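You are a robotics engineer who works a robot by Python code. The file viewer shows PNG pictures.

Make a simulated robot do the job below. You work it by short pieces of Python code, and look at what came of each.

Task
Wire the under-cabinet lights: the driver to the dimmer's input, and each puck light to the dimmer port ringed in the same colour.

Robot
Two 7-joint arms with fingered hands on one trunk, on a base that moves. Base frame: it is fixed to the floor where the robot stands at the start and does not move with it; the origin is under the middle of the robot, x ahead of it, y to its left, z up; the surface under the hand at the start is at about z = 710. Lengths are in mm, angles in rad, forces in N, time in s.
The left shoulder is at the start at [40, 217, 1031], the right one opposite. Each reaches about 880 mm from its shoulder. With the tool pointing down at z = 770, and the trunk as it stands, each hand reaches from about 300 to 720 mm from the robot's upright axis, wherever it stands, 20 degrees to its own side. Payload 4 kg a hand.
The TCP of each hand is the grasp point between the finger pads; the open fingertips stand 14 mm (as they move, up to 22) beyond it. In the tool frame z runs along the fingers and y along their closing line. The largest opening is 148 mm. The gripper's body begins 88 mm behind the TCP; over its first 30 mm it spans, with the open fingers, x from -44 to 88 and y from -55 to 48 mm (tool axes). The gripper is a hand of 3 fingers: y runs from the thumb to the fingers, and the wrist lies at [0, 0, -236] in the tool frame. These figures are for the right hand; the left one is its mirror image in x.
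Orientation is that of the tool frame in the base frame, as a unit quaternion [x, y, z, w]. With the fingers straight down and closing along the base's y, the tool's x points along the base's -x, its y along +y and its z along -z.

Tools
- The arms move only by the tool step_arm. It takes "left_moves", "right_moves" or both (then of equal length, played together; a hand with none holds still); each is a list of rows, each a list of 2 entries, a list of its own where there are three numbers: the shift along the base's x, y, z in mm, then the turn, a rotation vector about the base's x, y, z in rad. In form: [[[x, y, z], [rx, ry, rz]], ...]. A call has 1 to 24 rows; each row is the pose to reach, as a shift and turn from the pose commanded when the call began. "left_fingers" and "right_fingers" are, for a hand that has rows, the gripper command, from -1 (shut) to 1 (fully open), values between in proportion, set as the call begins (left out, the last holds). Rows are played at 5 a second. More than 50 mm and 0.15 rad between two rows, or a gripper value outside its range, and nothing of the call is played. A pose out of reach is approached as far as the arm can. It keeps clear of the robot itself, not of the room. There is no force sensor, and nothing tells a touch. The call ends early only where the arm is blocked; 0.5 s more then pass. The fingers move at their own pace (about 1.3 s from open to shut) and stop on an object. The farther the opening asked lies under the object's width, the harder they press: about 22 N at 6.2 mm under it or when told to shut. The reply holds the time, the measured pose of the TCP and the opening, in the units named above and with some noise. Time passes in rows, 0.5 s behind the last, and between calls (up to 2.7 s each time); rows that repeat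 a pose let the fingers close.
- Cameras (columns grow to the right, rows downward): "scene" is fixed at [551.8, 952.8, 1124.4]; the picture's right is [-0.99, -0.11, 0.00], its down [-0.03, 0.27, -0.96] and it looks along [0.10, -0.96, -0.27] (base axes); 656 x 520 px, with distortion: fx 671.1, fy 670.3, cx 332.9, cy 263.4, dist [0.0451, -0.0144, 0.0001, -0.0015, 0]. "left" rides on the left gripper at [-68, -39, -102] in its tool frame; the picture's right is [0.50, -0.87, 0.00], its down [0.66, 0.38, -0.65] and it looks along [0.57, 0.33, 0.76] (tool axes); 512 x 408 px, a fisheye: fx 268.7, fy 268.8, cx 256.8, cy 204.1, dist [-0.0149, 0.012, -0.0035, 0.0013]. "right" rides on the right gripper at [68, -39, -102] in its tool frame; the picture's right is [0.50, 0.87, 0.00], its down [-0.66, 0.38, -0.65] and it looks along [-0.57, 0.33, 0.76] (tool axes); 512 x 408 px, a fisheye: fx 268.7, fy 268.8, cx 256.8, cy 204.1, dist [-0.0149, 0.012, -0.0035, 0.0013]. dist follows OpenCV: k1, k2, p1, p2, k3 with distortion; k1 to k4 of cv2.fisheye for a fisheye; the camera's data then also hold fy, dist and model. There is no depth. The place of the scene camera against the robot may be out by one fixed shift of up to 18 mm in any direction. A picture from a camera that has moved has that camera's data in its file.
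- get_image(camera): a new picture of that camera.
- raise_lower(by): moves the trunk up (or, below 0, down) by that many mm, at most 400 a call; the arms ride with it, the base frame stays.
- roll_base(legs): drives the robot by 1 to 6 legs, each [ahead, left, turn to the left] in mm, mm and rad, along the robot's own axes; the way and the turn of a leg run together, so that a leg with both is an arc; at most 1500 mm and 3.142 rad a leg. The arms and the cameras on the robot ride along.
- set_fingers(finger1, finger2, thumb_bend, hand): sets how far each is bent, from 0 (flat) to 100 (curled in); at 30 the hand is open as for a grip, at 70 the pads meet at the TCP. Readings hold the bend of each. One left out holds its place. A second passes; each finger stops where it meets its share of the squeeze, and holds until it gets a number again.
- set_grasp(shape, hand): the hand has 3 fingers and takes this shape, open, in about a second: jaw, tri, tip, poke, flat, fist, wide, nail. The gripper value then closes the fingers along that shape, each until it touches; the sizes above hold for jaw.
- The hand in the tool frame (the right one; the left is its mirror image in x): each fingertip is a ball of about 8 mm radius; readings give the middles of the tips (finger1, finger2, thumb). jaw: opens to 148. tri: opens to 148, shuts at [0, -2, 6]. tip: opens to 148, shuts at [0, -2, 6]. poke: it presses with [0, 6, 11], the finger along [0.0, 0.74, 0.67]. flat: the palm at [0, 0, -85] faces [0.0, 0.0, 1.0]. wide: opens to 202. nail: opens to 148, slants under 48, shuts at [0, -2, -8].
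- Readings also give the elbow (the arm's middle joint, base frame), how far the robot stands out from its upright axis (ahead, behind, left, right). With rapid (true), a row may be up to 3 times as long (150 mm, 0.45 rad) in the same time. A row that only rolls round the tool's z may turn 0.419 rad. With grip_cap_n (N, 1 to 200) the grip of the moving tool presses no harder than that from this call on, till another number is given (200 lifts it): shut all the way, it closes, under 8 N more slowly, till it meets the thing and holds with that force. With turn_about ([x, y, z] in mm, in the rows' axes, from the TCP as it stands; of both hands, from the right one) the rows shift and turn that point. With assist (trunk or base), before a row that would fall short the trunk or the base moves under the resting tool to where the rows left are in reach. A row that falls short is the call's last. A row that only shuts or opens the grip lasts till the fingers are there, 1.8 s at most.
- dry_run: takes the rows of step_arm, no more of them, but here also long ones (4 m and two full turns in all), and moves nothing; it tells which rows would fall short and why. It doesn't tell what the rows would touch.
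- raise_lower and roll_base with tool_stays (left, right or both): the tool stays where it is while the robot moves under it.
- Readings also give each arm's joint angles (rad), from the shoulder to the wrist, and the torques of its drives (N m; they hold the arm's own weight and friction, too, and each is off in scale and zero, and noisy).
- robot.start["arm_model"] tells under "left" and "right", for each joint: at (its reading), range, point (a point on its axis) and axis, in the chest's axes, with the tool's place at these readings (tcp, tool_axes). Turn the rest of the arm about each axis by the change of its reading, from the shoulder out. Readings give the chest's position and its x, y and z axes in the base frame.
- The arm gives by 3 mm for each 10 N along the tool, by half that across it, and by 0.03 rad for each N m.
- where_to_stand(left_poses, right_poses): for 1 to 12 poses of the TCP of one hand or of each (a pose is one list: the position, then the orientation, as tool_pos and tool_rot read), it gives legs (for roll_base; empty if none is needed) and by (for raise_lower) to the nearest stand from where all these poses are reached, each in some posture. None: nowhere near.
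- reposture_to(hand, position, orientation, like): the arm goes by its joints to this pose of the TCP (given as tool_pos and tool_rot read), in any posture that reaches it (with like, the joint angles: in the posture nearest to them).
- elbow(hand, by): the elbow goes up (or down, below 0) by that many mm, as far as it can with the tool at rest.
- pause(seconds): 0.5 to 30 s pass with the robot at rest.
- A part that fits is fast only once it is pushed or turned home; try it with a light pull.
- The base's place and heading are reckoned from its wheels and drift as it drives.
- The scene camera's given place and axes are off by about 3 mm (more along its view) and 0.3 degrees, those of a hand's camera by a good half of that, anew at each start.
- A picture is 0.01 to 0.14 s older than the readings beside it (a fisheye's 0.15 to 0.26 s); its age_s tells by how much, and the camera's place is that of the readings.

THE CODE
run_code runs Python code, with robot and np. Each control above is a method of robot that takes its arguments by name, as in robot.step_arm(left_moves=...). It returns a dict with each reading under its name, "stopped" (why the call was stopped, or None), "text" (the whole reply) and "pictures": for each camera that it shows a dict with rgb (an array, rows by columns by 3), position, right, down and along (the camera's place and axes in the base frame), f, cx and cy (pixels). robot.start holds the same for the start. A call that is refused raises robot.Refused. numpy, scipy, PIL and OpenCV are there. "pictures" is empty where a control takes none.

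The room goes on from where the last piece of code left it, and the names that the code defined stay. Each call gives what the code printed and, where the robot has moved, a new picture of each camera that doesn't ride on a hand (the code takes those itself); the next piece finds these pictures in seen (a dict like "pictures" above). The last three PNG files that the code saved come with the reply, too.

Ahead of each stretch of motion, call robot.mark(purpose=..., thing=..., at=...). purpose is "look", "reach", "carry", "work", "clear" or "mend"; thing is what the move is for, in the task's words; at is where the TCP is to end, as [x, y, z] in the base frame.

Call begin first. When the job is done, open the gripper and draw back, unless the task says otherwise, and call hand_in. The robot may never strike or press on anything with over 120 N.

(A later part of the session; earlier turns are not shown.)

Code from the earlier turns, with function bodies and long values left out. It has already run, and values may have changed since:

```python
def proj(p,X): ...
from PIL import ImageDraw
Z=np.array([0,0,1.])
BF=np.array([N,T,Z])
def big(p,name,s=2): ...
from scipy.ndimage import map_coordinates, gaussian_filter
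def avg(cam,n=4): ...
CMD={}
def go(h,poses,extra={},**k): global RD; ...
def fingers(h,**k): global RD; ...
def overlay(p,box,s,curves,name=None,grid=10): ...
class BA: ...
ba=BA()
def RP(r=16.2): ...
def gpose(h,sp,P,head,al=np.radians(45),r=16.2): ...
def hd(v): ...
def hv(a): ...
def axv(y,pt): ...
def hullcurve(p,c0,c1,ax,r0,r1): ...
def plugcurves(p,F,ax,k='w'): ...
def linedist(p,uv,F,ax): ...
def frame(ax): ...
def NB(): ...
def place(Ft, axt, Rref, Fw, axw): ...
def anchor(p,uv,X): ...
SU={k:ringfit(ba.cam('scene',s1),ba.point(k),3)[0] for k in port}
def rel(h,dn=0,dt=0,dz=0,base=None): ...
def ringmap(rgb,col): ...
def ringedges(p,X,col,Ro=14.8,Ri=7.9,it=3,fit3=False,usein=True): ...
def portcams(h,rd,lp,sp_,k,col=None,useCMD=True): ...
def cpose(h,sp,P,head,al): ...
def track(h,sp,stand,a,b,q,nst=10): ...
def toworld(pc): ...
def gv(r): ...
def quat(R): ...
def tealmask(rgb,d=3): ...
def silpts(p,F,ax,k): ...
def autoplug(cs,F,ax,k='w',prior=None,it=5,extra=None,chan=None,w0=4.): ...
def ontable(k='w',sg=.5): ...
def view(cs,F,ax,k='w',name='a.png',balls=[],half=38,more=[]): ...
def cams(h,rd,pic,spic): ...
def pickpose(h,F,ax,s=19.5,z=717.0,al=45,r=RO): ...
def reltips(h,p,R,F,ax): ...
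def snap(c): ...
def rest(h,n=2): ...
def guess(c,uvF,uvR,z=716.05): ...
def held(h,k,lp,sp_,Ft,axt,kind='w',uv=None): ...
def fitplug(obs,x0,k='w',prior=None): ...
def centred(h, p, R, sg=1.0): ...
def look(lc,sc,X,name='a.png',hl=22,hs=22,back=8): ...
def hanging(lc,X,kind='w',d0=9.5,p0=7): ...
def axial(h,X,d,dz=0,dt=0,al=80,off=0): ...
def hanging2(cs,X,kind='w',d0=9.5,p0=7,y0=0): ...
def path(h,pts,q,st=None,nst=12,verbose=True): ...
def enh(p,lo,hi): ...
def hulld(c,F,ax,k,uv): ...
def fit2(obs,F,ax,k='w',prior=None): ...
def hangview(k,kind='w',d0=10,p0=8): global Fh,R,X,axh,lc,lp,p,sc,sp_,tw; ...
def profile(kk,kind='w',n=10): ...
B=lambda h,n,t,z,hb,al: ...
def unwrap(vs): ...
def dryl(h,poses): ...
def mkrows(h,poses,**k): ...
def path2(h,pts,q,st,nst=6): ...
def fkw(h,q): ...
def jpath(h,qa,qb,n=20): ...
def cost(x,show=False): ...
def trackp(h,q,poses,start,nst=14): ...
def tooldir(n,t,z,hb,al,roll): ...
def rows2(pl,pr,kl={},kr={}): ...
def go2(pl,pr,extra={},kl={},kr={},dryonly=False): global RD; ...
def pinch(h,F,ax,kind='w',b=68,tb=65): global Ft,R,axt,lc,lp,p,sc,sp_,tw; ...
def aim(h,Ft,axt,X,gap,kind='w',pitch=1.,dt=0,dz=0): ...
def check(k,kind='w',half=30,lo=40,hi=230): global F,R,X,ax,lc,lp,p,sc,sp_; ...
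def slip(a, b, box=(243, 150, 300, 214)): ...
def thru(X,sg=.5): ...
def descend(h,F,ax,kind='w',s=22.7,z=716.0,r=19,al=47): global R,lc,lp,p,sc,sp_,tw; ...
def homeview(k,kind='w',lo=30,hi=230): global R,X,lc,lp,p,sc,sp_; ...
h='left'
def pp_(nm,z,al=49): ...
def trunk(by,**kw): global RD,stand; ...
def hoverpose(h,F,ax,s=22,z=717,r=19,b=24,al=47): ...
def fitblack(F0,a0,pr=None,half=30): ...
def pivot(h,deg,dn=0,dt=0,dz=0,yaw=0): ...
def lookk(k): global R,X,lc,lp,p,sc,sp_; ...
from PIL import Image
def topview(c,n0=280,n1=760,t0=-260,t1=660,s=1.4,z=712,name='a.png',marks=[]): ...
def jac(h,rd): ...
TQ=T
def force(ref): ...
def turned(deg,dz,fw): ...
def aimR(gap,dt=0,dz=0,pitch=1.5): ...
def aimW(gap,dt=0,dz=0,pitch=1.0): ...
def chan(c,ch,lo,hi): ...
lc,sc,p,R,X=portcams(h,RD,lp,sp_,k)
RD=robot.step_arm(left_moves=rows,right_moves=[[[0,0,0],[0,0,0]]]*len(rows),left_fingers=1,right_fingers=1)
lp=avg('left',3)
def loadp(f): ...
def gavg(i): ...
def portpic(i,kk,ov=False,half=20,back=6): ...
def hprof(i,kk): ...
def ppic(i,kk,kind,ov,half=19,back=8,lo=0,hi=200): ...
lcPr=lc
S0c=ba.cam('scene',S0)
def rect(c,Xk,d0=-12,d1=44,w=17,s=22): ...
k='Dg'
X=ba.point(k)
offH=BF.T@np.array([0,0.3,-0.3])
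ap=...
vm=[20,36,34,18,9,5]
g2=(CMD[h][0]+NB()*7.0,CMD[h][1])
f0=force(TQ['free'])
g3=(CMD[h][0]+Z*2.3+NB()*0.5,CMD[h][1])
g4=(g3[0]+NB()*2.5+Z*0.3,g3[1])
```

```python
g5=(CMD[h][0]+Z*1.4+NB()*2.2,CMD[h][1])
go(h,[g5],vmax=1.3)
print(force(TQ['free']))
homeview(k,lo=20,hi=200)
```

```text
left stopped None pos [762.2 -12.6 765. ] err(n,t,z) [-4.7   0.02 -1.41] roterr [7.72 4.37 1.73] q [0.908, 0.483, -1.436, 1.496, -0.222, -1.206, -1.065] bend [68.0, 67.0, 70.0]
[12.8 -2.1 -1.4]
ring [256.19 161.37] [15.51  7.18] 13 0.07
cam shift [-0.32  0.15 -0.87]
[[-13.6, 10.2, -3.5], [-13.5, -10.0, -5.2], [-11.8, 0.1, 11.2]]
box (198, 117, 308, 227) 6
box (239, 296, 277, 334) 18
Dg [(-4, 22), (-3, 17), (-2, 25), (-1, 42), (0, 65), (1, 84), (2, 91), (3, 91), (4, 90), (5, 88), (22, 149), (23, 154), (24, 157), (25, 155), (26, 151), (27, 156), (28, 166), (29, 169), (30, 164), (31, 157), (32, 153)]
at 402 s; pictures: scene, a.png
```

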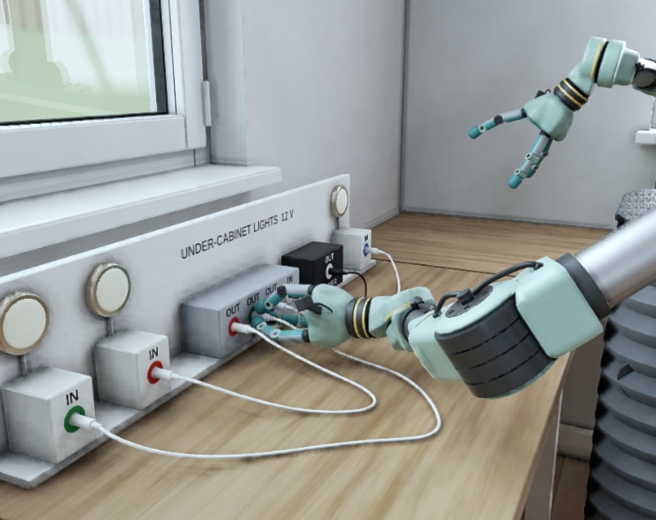

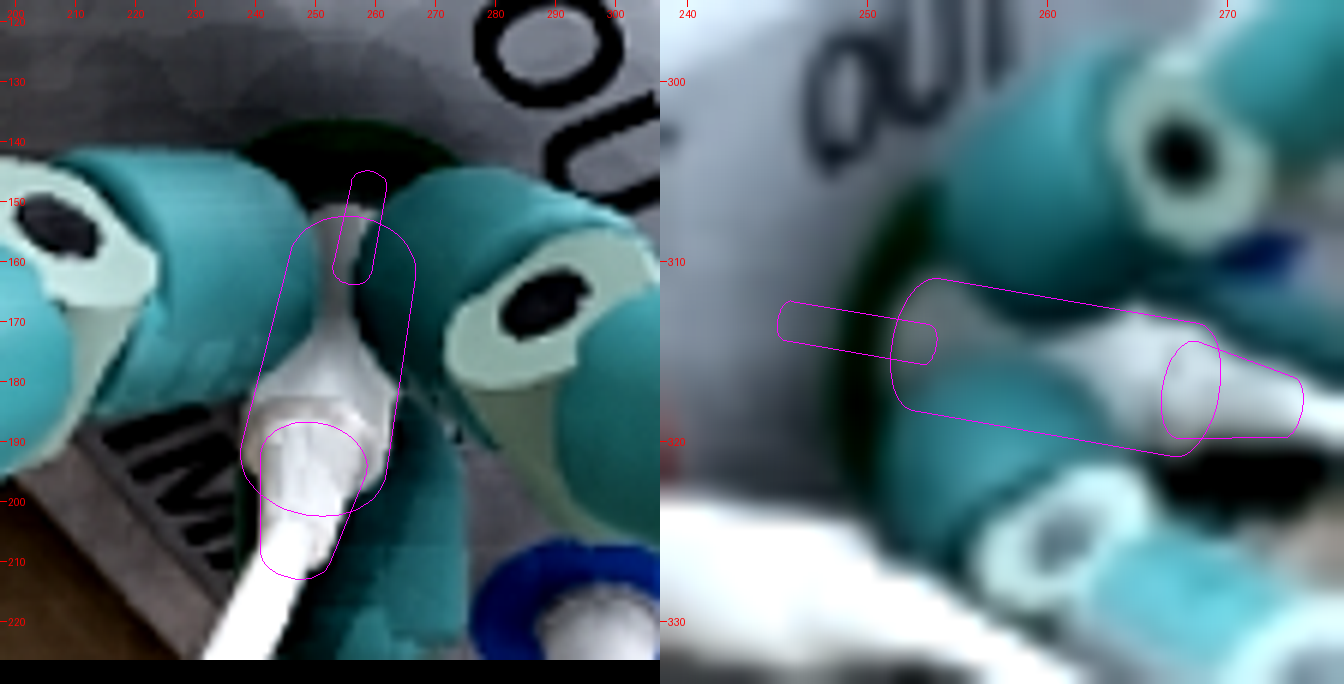

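```python
b1=(CMD[h][0]-NB()*4.0-Z*1.5,CMD[h][1])
wd=[b1,axial(h,X,28,4,al=80),axial(h,X,48,32,al=68)]
robot.mark(purpose='clear',thing="the green plug at the dimmer",at=[float(x) for x in wd[-1][0]])
go(h,wd,extra={h+'_fingers':gv(23)},vmax=[1.3,7,12],wmax=.08)
homeview(k,lo=30); big(lp,'b.png')
def hmeas(c,kk):
    Xk=ba.point(kk); uv,rr,n_,sd=ringedges(c,Xk,kk[1],it=5); c=anchor(c,uv,Xk)
    ds=np.arange(-5,40,.1); v_=c['position']-Xk; v_=v_-NB()*(v_@NB()); e=v_/np.linalg.norm(v_); e2=np.cross(NB(),e); g=c['rgb'].astype(float).mean(2); o=[]
    for rr_,rng,mode in[(5.75,(-1.0,5),'rise'),(4.3,(22,31),'dip')]:
        v=np.mean([map_coordinates(g,proj(c,Xk+(e*np.cos(an)+e2*np.sin(an))*rr_-ds[:,None]*NB())[:,::-1].T,order=3) for an in np.radians([-25,-12,0,12,25])],0); m=(ds>rng[0])&(ds<rng[1])
        o.append(round(float(ds[np.argmax(np.where(m,np.gradient(v),-1e9))] if mode=='rise' else ds[np.argmin(np.where(m,v,1e9))]),1))
    print(kk,'front,crease',o,rr,n_)
for kk in['Dr','Dg','Db']: hmeas(lc,kk)
```

```text
left stopped None pos [731.1  -2.6 796.4] err(n,t,z) [-0.04 -0.43  0.23] roterr [ 6.22 -2.43  0.83] q [1.005, 0.569, -1.388, 1.78, 0.311, -1.417, -1.286] bend [62.0, 62.0, 63.0]
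ring [242.2 137.3] [14.64  7.29] 106 0.35
cam shift [ 0.49  1.33 -0.21]
[[-52.2, 21.4, 21.0], [-52.9, -19.0, 21.2], [-39.6, -0.0, 53.8]]
box (193, 103, 279, 189) 8
box (239, 296, 277, 334) 18
Dg [(-4, 58), (-3, 52), (-2, 63), (-1, 84), (0, 102), (1, 114), (2, 125), (3, 136), (4, 144), (5, 150), (22, 206), (23, 208), (24, 207), (25, 192), (26, 176), (27, 180), (28, 194), (29, 198), (30, 195), (31, 190), (32, 178)]
Dr front,crease [-0.2, 25.9] [14.62  7.29] 117
Dg front,crease [-0.1, 30.6] [14.58  7.27] 106
Db front,crease [-0.9, 27.5] [14.68  7.25] 114
at 405 s; pictures: scene, a.png, b.png
```

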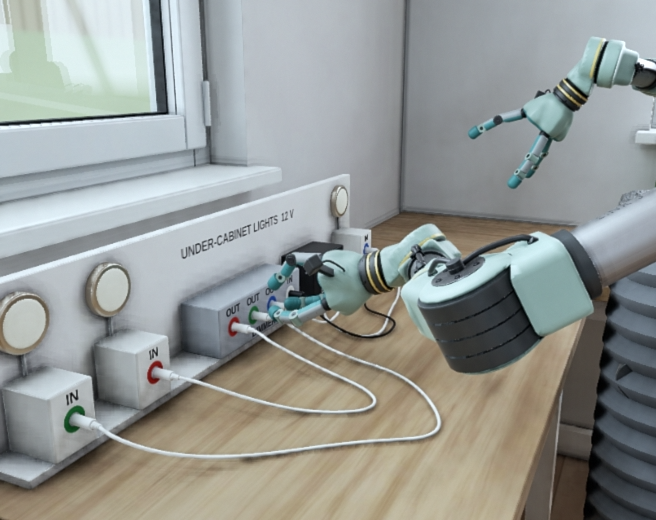

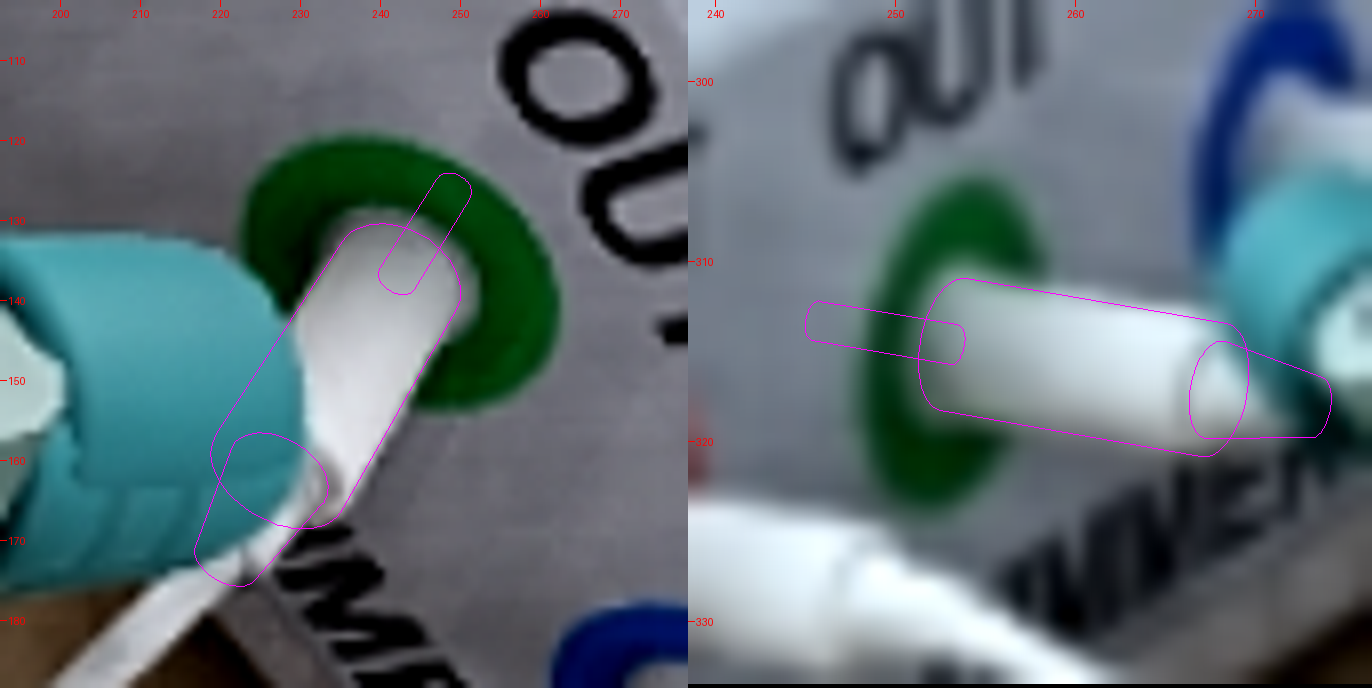

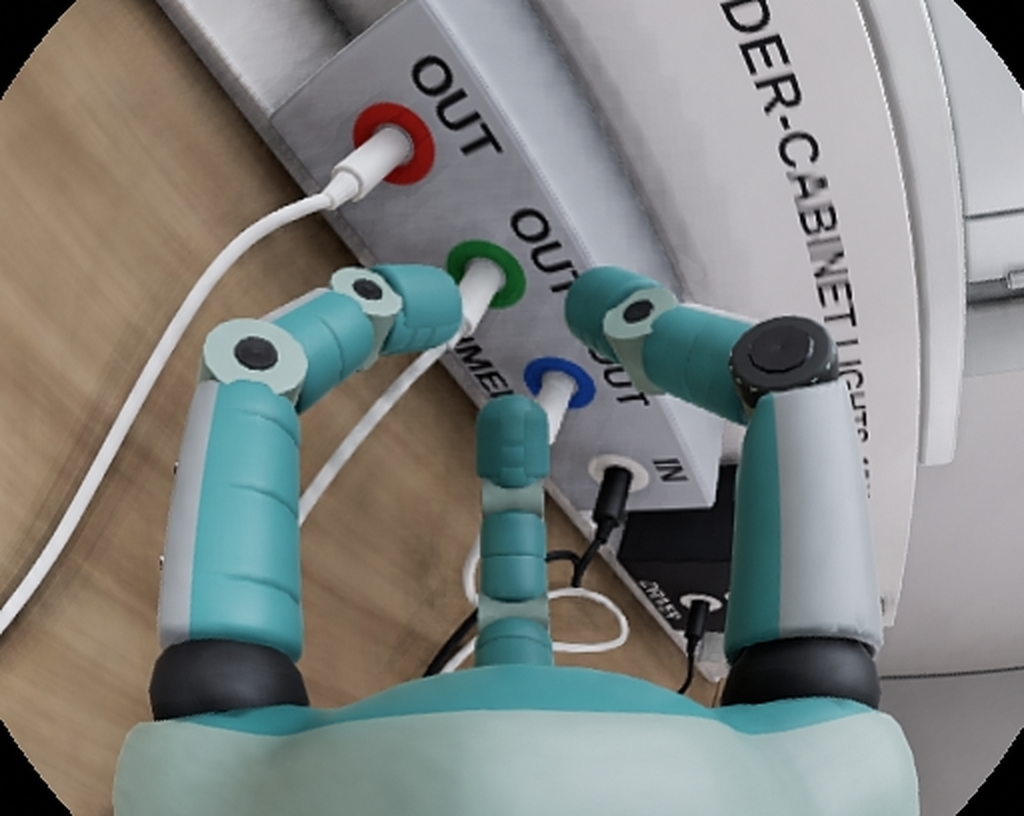

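```python
def anch(c,kk):
    Xk=ba.point(kk); col={'Din':'w','Drv':'w'}.get(kk,kk[1]); uv,rr,n_,sd=ringedges(c,Xk,col,it=6,usein=col!='w'); print(kk,rr,n_,round(sd,2)); return anchor(c,uv,Xk)
def rect2(c,Xk,lo,hi,d0=-16,d1=42,w=17,s=20):
    v_=c['position']-Xk; v_=v_-NB()*(v_@NB()); e=v_/np.linalg.norm(v_); e2=np.cross(NB(),e); e2*=np.sign(e2[2])
    dd,ll=np.meshgrid(np.arange(d0,d1,1/s),np.arange(w,-w,-1/s*2)); P=Xk-dd.ravel()[:,None]*NB()+ll.ravel()[:,None]*e2
    uv=proj(c,P); im=np.stack([map_coordinates(c['rgb'][...,i].astype(float),[uv[:,1],uv[:,0]],order=3) for i in range(3)],1).reshape(*dd.shape,3)
    im=Image.fromarray(np.clip((im-lo)*255/(hi-lo),0,255).astype(np.uint8)); d=ImageDraw.Draw(im)
    for x in(0,26,36): d.line([(x-d0)*s,0,(x-d0)*s,im.height],fill=(255,0,255))
    return im
def stack(ims,name):
    W=Image.new('RGB',(ims[0].width,sum(i.height for i in ims))); y=0
    for im in ims: W.paste(im,(0,y)); y+=im.height
    W.save(name)
stack([rect2(anch(gavg(85),'Pb'),ba.point('Pb'),40,240),rect2(anch(lcPr,'Pr'),ba.point('Pr'),40,240),rect2(anch(lc,'Dr'),ba.point('Dr'),40,240)],'a.png')
stack([rect2(anchor(S0c,SU[kk],ba.point(kk)),ba.point(kk),lo,hi) for kk,lo,hi in[('Din',0,200),('Drv',0,160),('Pb',60,230),('Db',60,230)]],'b.png')
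```

```text
Pb [14.73  7.48] 107 0.31
Pr [14.75  7.32] 111 0.42
Dr [14.62  7.29] 117 0.43
at 405 s; pictures: a.png, b.png
```

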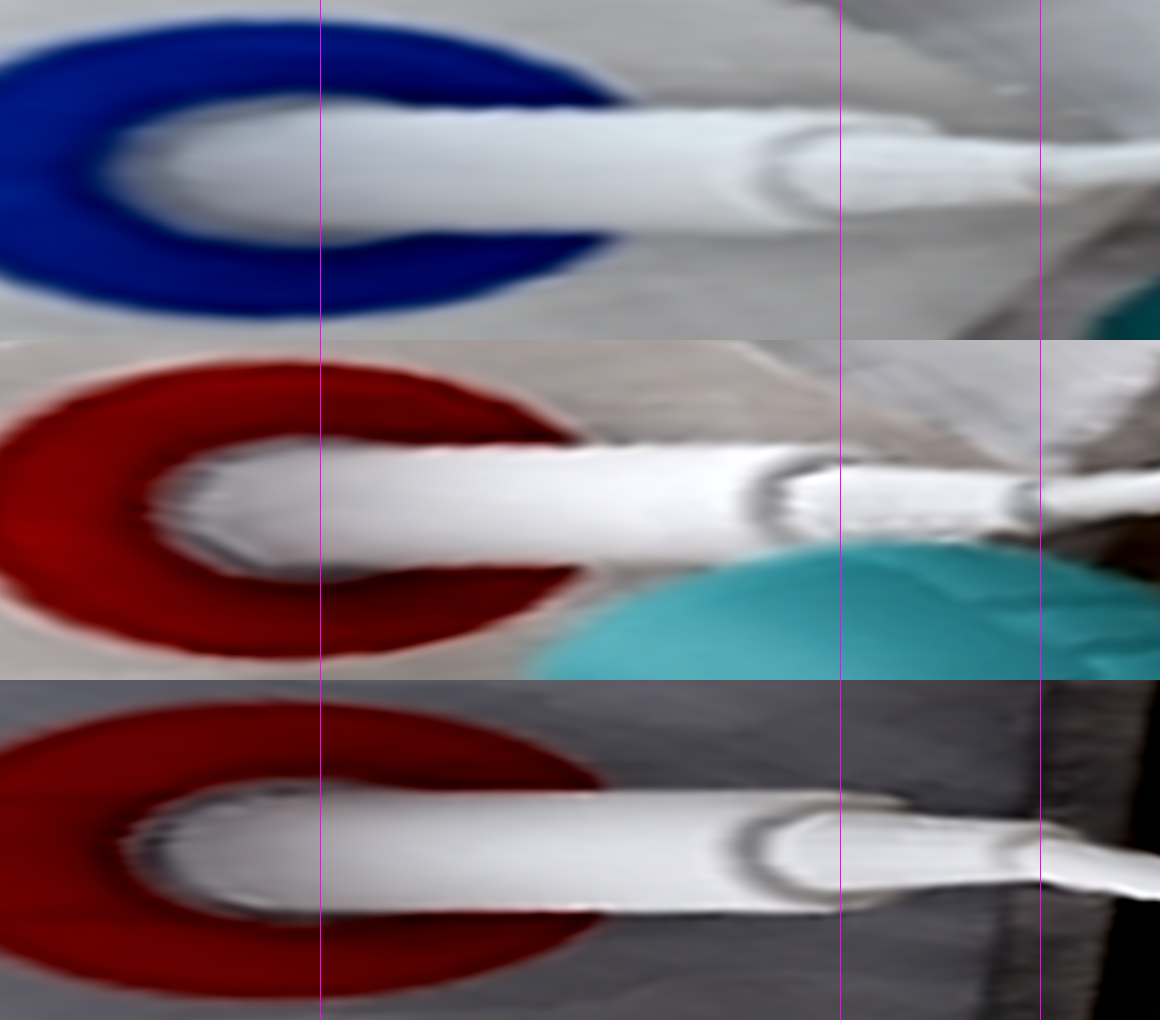

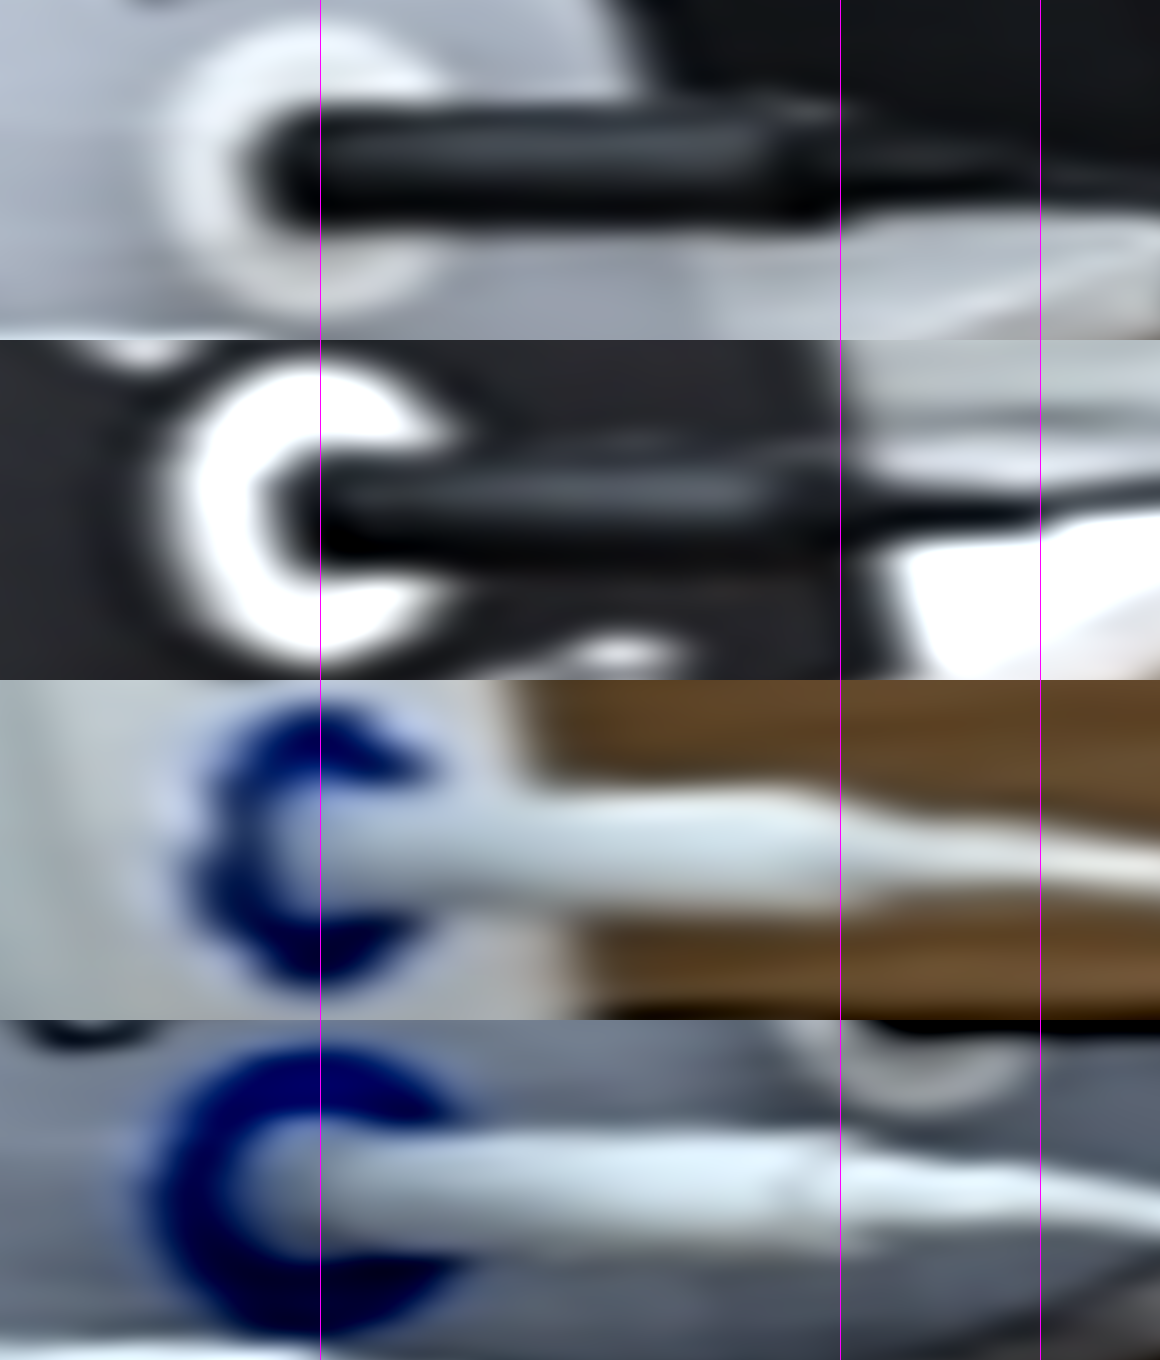

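```python
fin=[B(h,620,255,860,0,56),B(h,450,360,960,0,45)]
dryl(h,fin)
robot.mark(purpose='clear',thing='the wired under-cabinet lights',at=[float(x) for x in fin[-1][0]])
go(h,fin,extra={h+'_fingers':1},vmax=[36,34],wmax=.1)
print(RD['left_gripper_width'],RD['right_gripper_width'])
sp_=avg('scene',10); lp=avg('left',3); rp=avg('right',3); sc=ba.cam('scene',sp_)
ims=[]
for kk,kind in [('Pg','w'),('Pr','w'),('Dr','w'),('Dg','w'),('Db','w'),('Din','k'),('Drv','k'),('Pb','w')]:
    Xk=ba.point(kk); u=proj(sc,Xk-NB()*12); hp=int(round(34*sc['f']/np.linalg.norm(Xk-sc['position'])))
    box=(int(u[0])-hp,int(u[1])-hp,int(u[0])+hp,int(u[1])+hp); s_=max(1,360//(2*hp))
    im=overlay(sc if kind=='w' else enh(sc,0,170),box,s_,plugcurves(sc,Xk,NB(),kind)); ims.append(im.resize((360,360)))
W=Image.new('RGB',(1440,720))
for i,im in enumerate(ims): W.paste(im,(360*(i%4),360*(i//4)))
W.save('a.png'); big(sp_,'b.png')
for kk in ['Pg','Pr','Dr','Dg','Db','Pb']: profile(kk,'w',n=6)
```

```text
left hand would fall short: row 2 (row 2: joint 4 at its end (1 is at the shoulder); short by 75.0 mm and 0.052 rad; the last pose is in reach with the trunk moved by -100.0 mm; with assist the robot looks for a place from which the rows are in reach)
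left stopped None pos [577.9 139.8 953.3] err(n,t,z) [ 47.37 -36.81 -16.88] roterr [  0.47 -17.34  -1.86] q [1.403, 0.944, -1.175, 2.519, 1.653, -2.15, -0.99] bend [30.0, 30.0, 30.0]
147.9 147.3
Pg [(-4, 45), (-3, 45), (-2, 66), (-1, 102), (0, 120), (1, 128), (2, 134), (3, 143), (4, 151), (5, 157), (22, 220), (23, 222), (24, 223), (25, 222), (26, 209), (27, 184), (28, 188), (29, 211), (30, 221), (31, 222), (32, 223)]
Pr [(-4, 51), (-3, 57), (-2, 75), (-1, 102), (0, 129), (1, 144), (2, 149), (3, 155), (4, 163), (5, 168), (22, 215), (23, 216), (24, 218), (25, 216), (26, 204), (27, 188), (28, 194), (29, 216), (30, 220), (31, 212), (32, 209)]
Dr [(-4, 66), (-3, 59), (-2, 73), (-1, 107), (0, 144), (1, 171), (2, 180), (3, 180), (4, 182), (5, 185), (22, 210), (23, 212), (24, 213), (25, 210), (26, 207), (27, 209), (28, 216), (29, 221), (30, 221), (31, 221), (32, 222)]
Dg [(-4, 60), (-3, 53), (-2, 65), (-1, 86), (0, 103), (1, 114), (2, 124), (3, 134), (4, 143), (5, 149), (22, 214), (23, 216), (24, 216), (25, 204), (26, 190), (27, 196), (28, 212), (29, 217), (30, 214), (31, 210), (32, 210)]
Db [(-4, 75), (-3, 66), (-2, 78), (-1, 97), (0, 111), (1, 120), (2, 127), (3, 134), (4, 142), (5, 149), (22, 208), (23, 209), (24, 209), (25, 204), (26, 192), (27, 190), (28, 200), (29, 205), (30, 203), (31, 203), (32, 205)]
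Pb [(-4, 151), (-3, 123), (-2, 99), (-1, 96), (0, 116), (1, 139), (2, 151), (3, 155), (4, 158), (5, 162), (22, 198), (23, 198), (24, 200), (25, 203), (26, 203), (27, 199), (28, 193), (29, 190), (30, 192), (31, 194), (32, 197)]
at 408 s; pictures: scene, a.png, b.png
```

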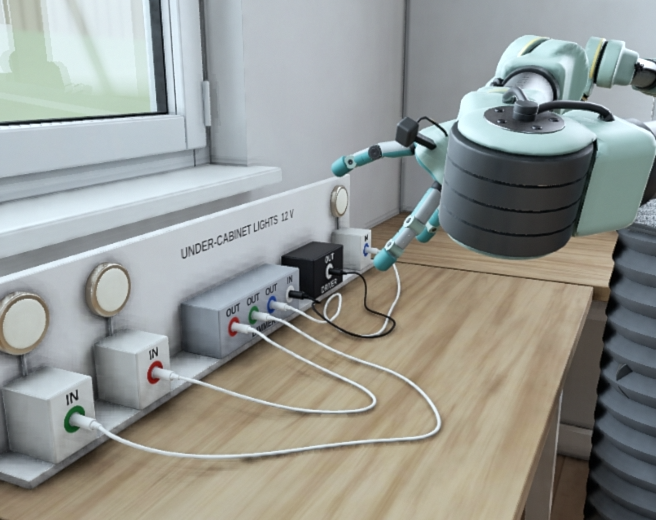

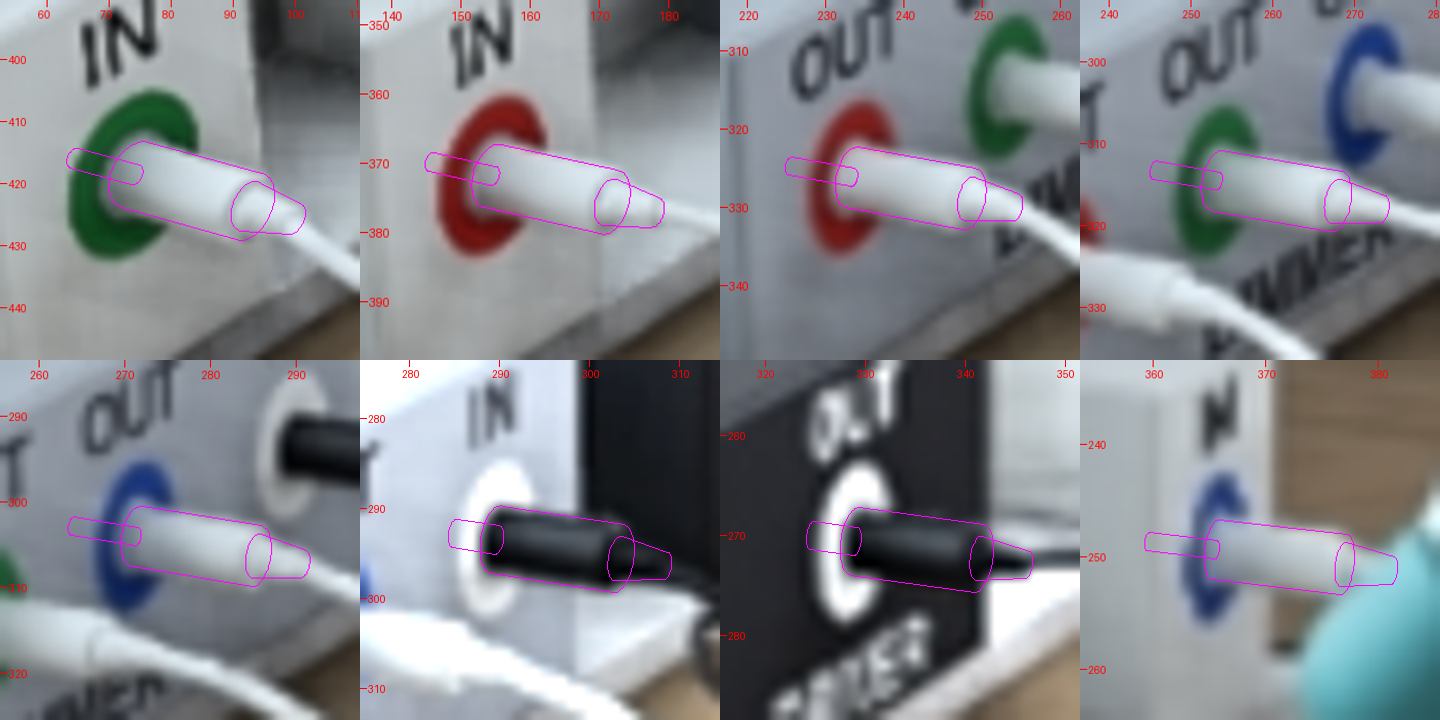

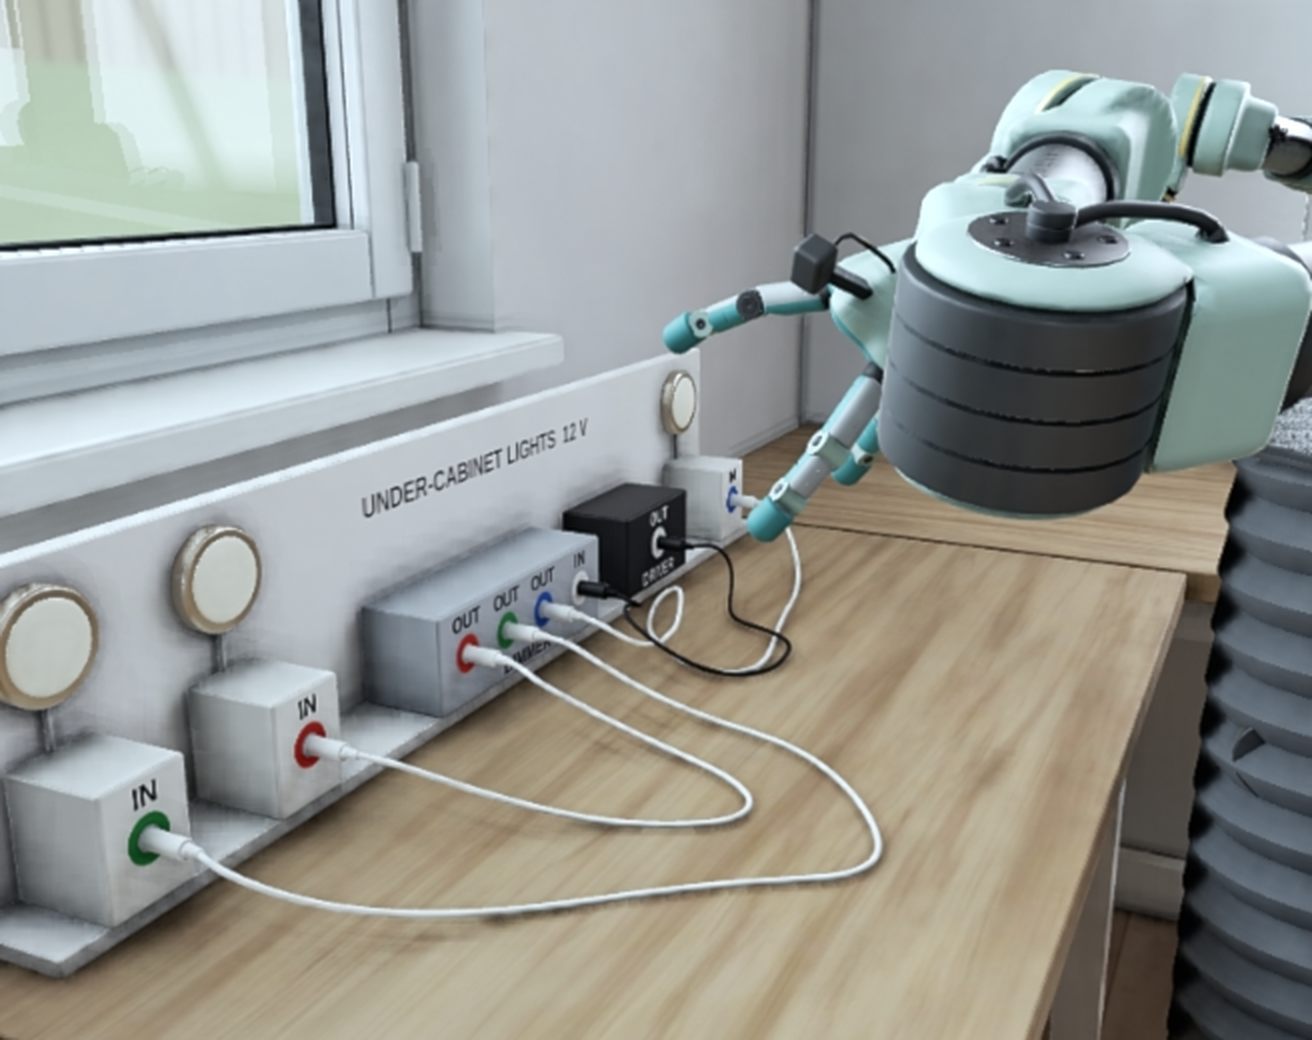

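Request:
hand_in()

```text
Handed in.
```

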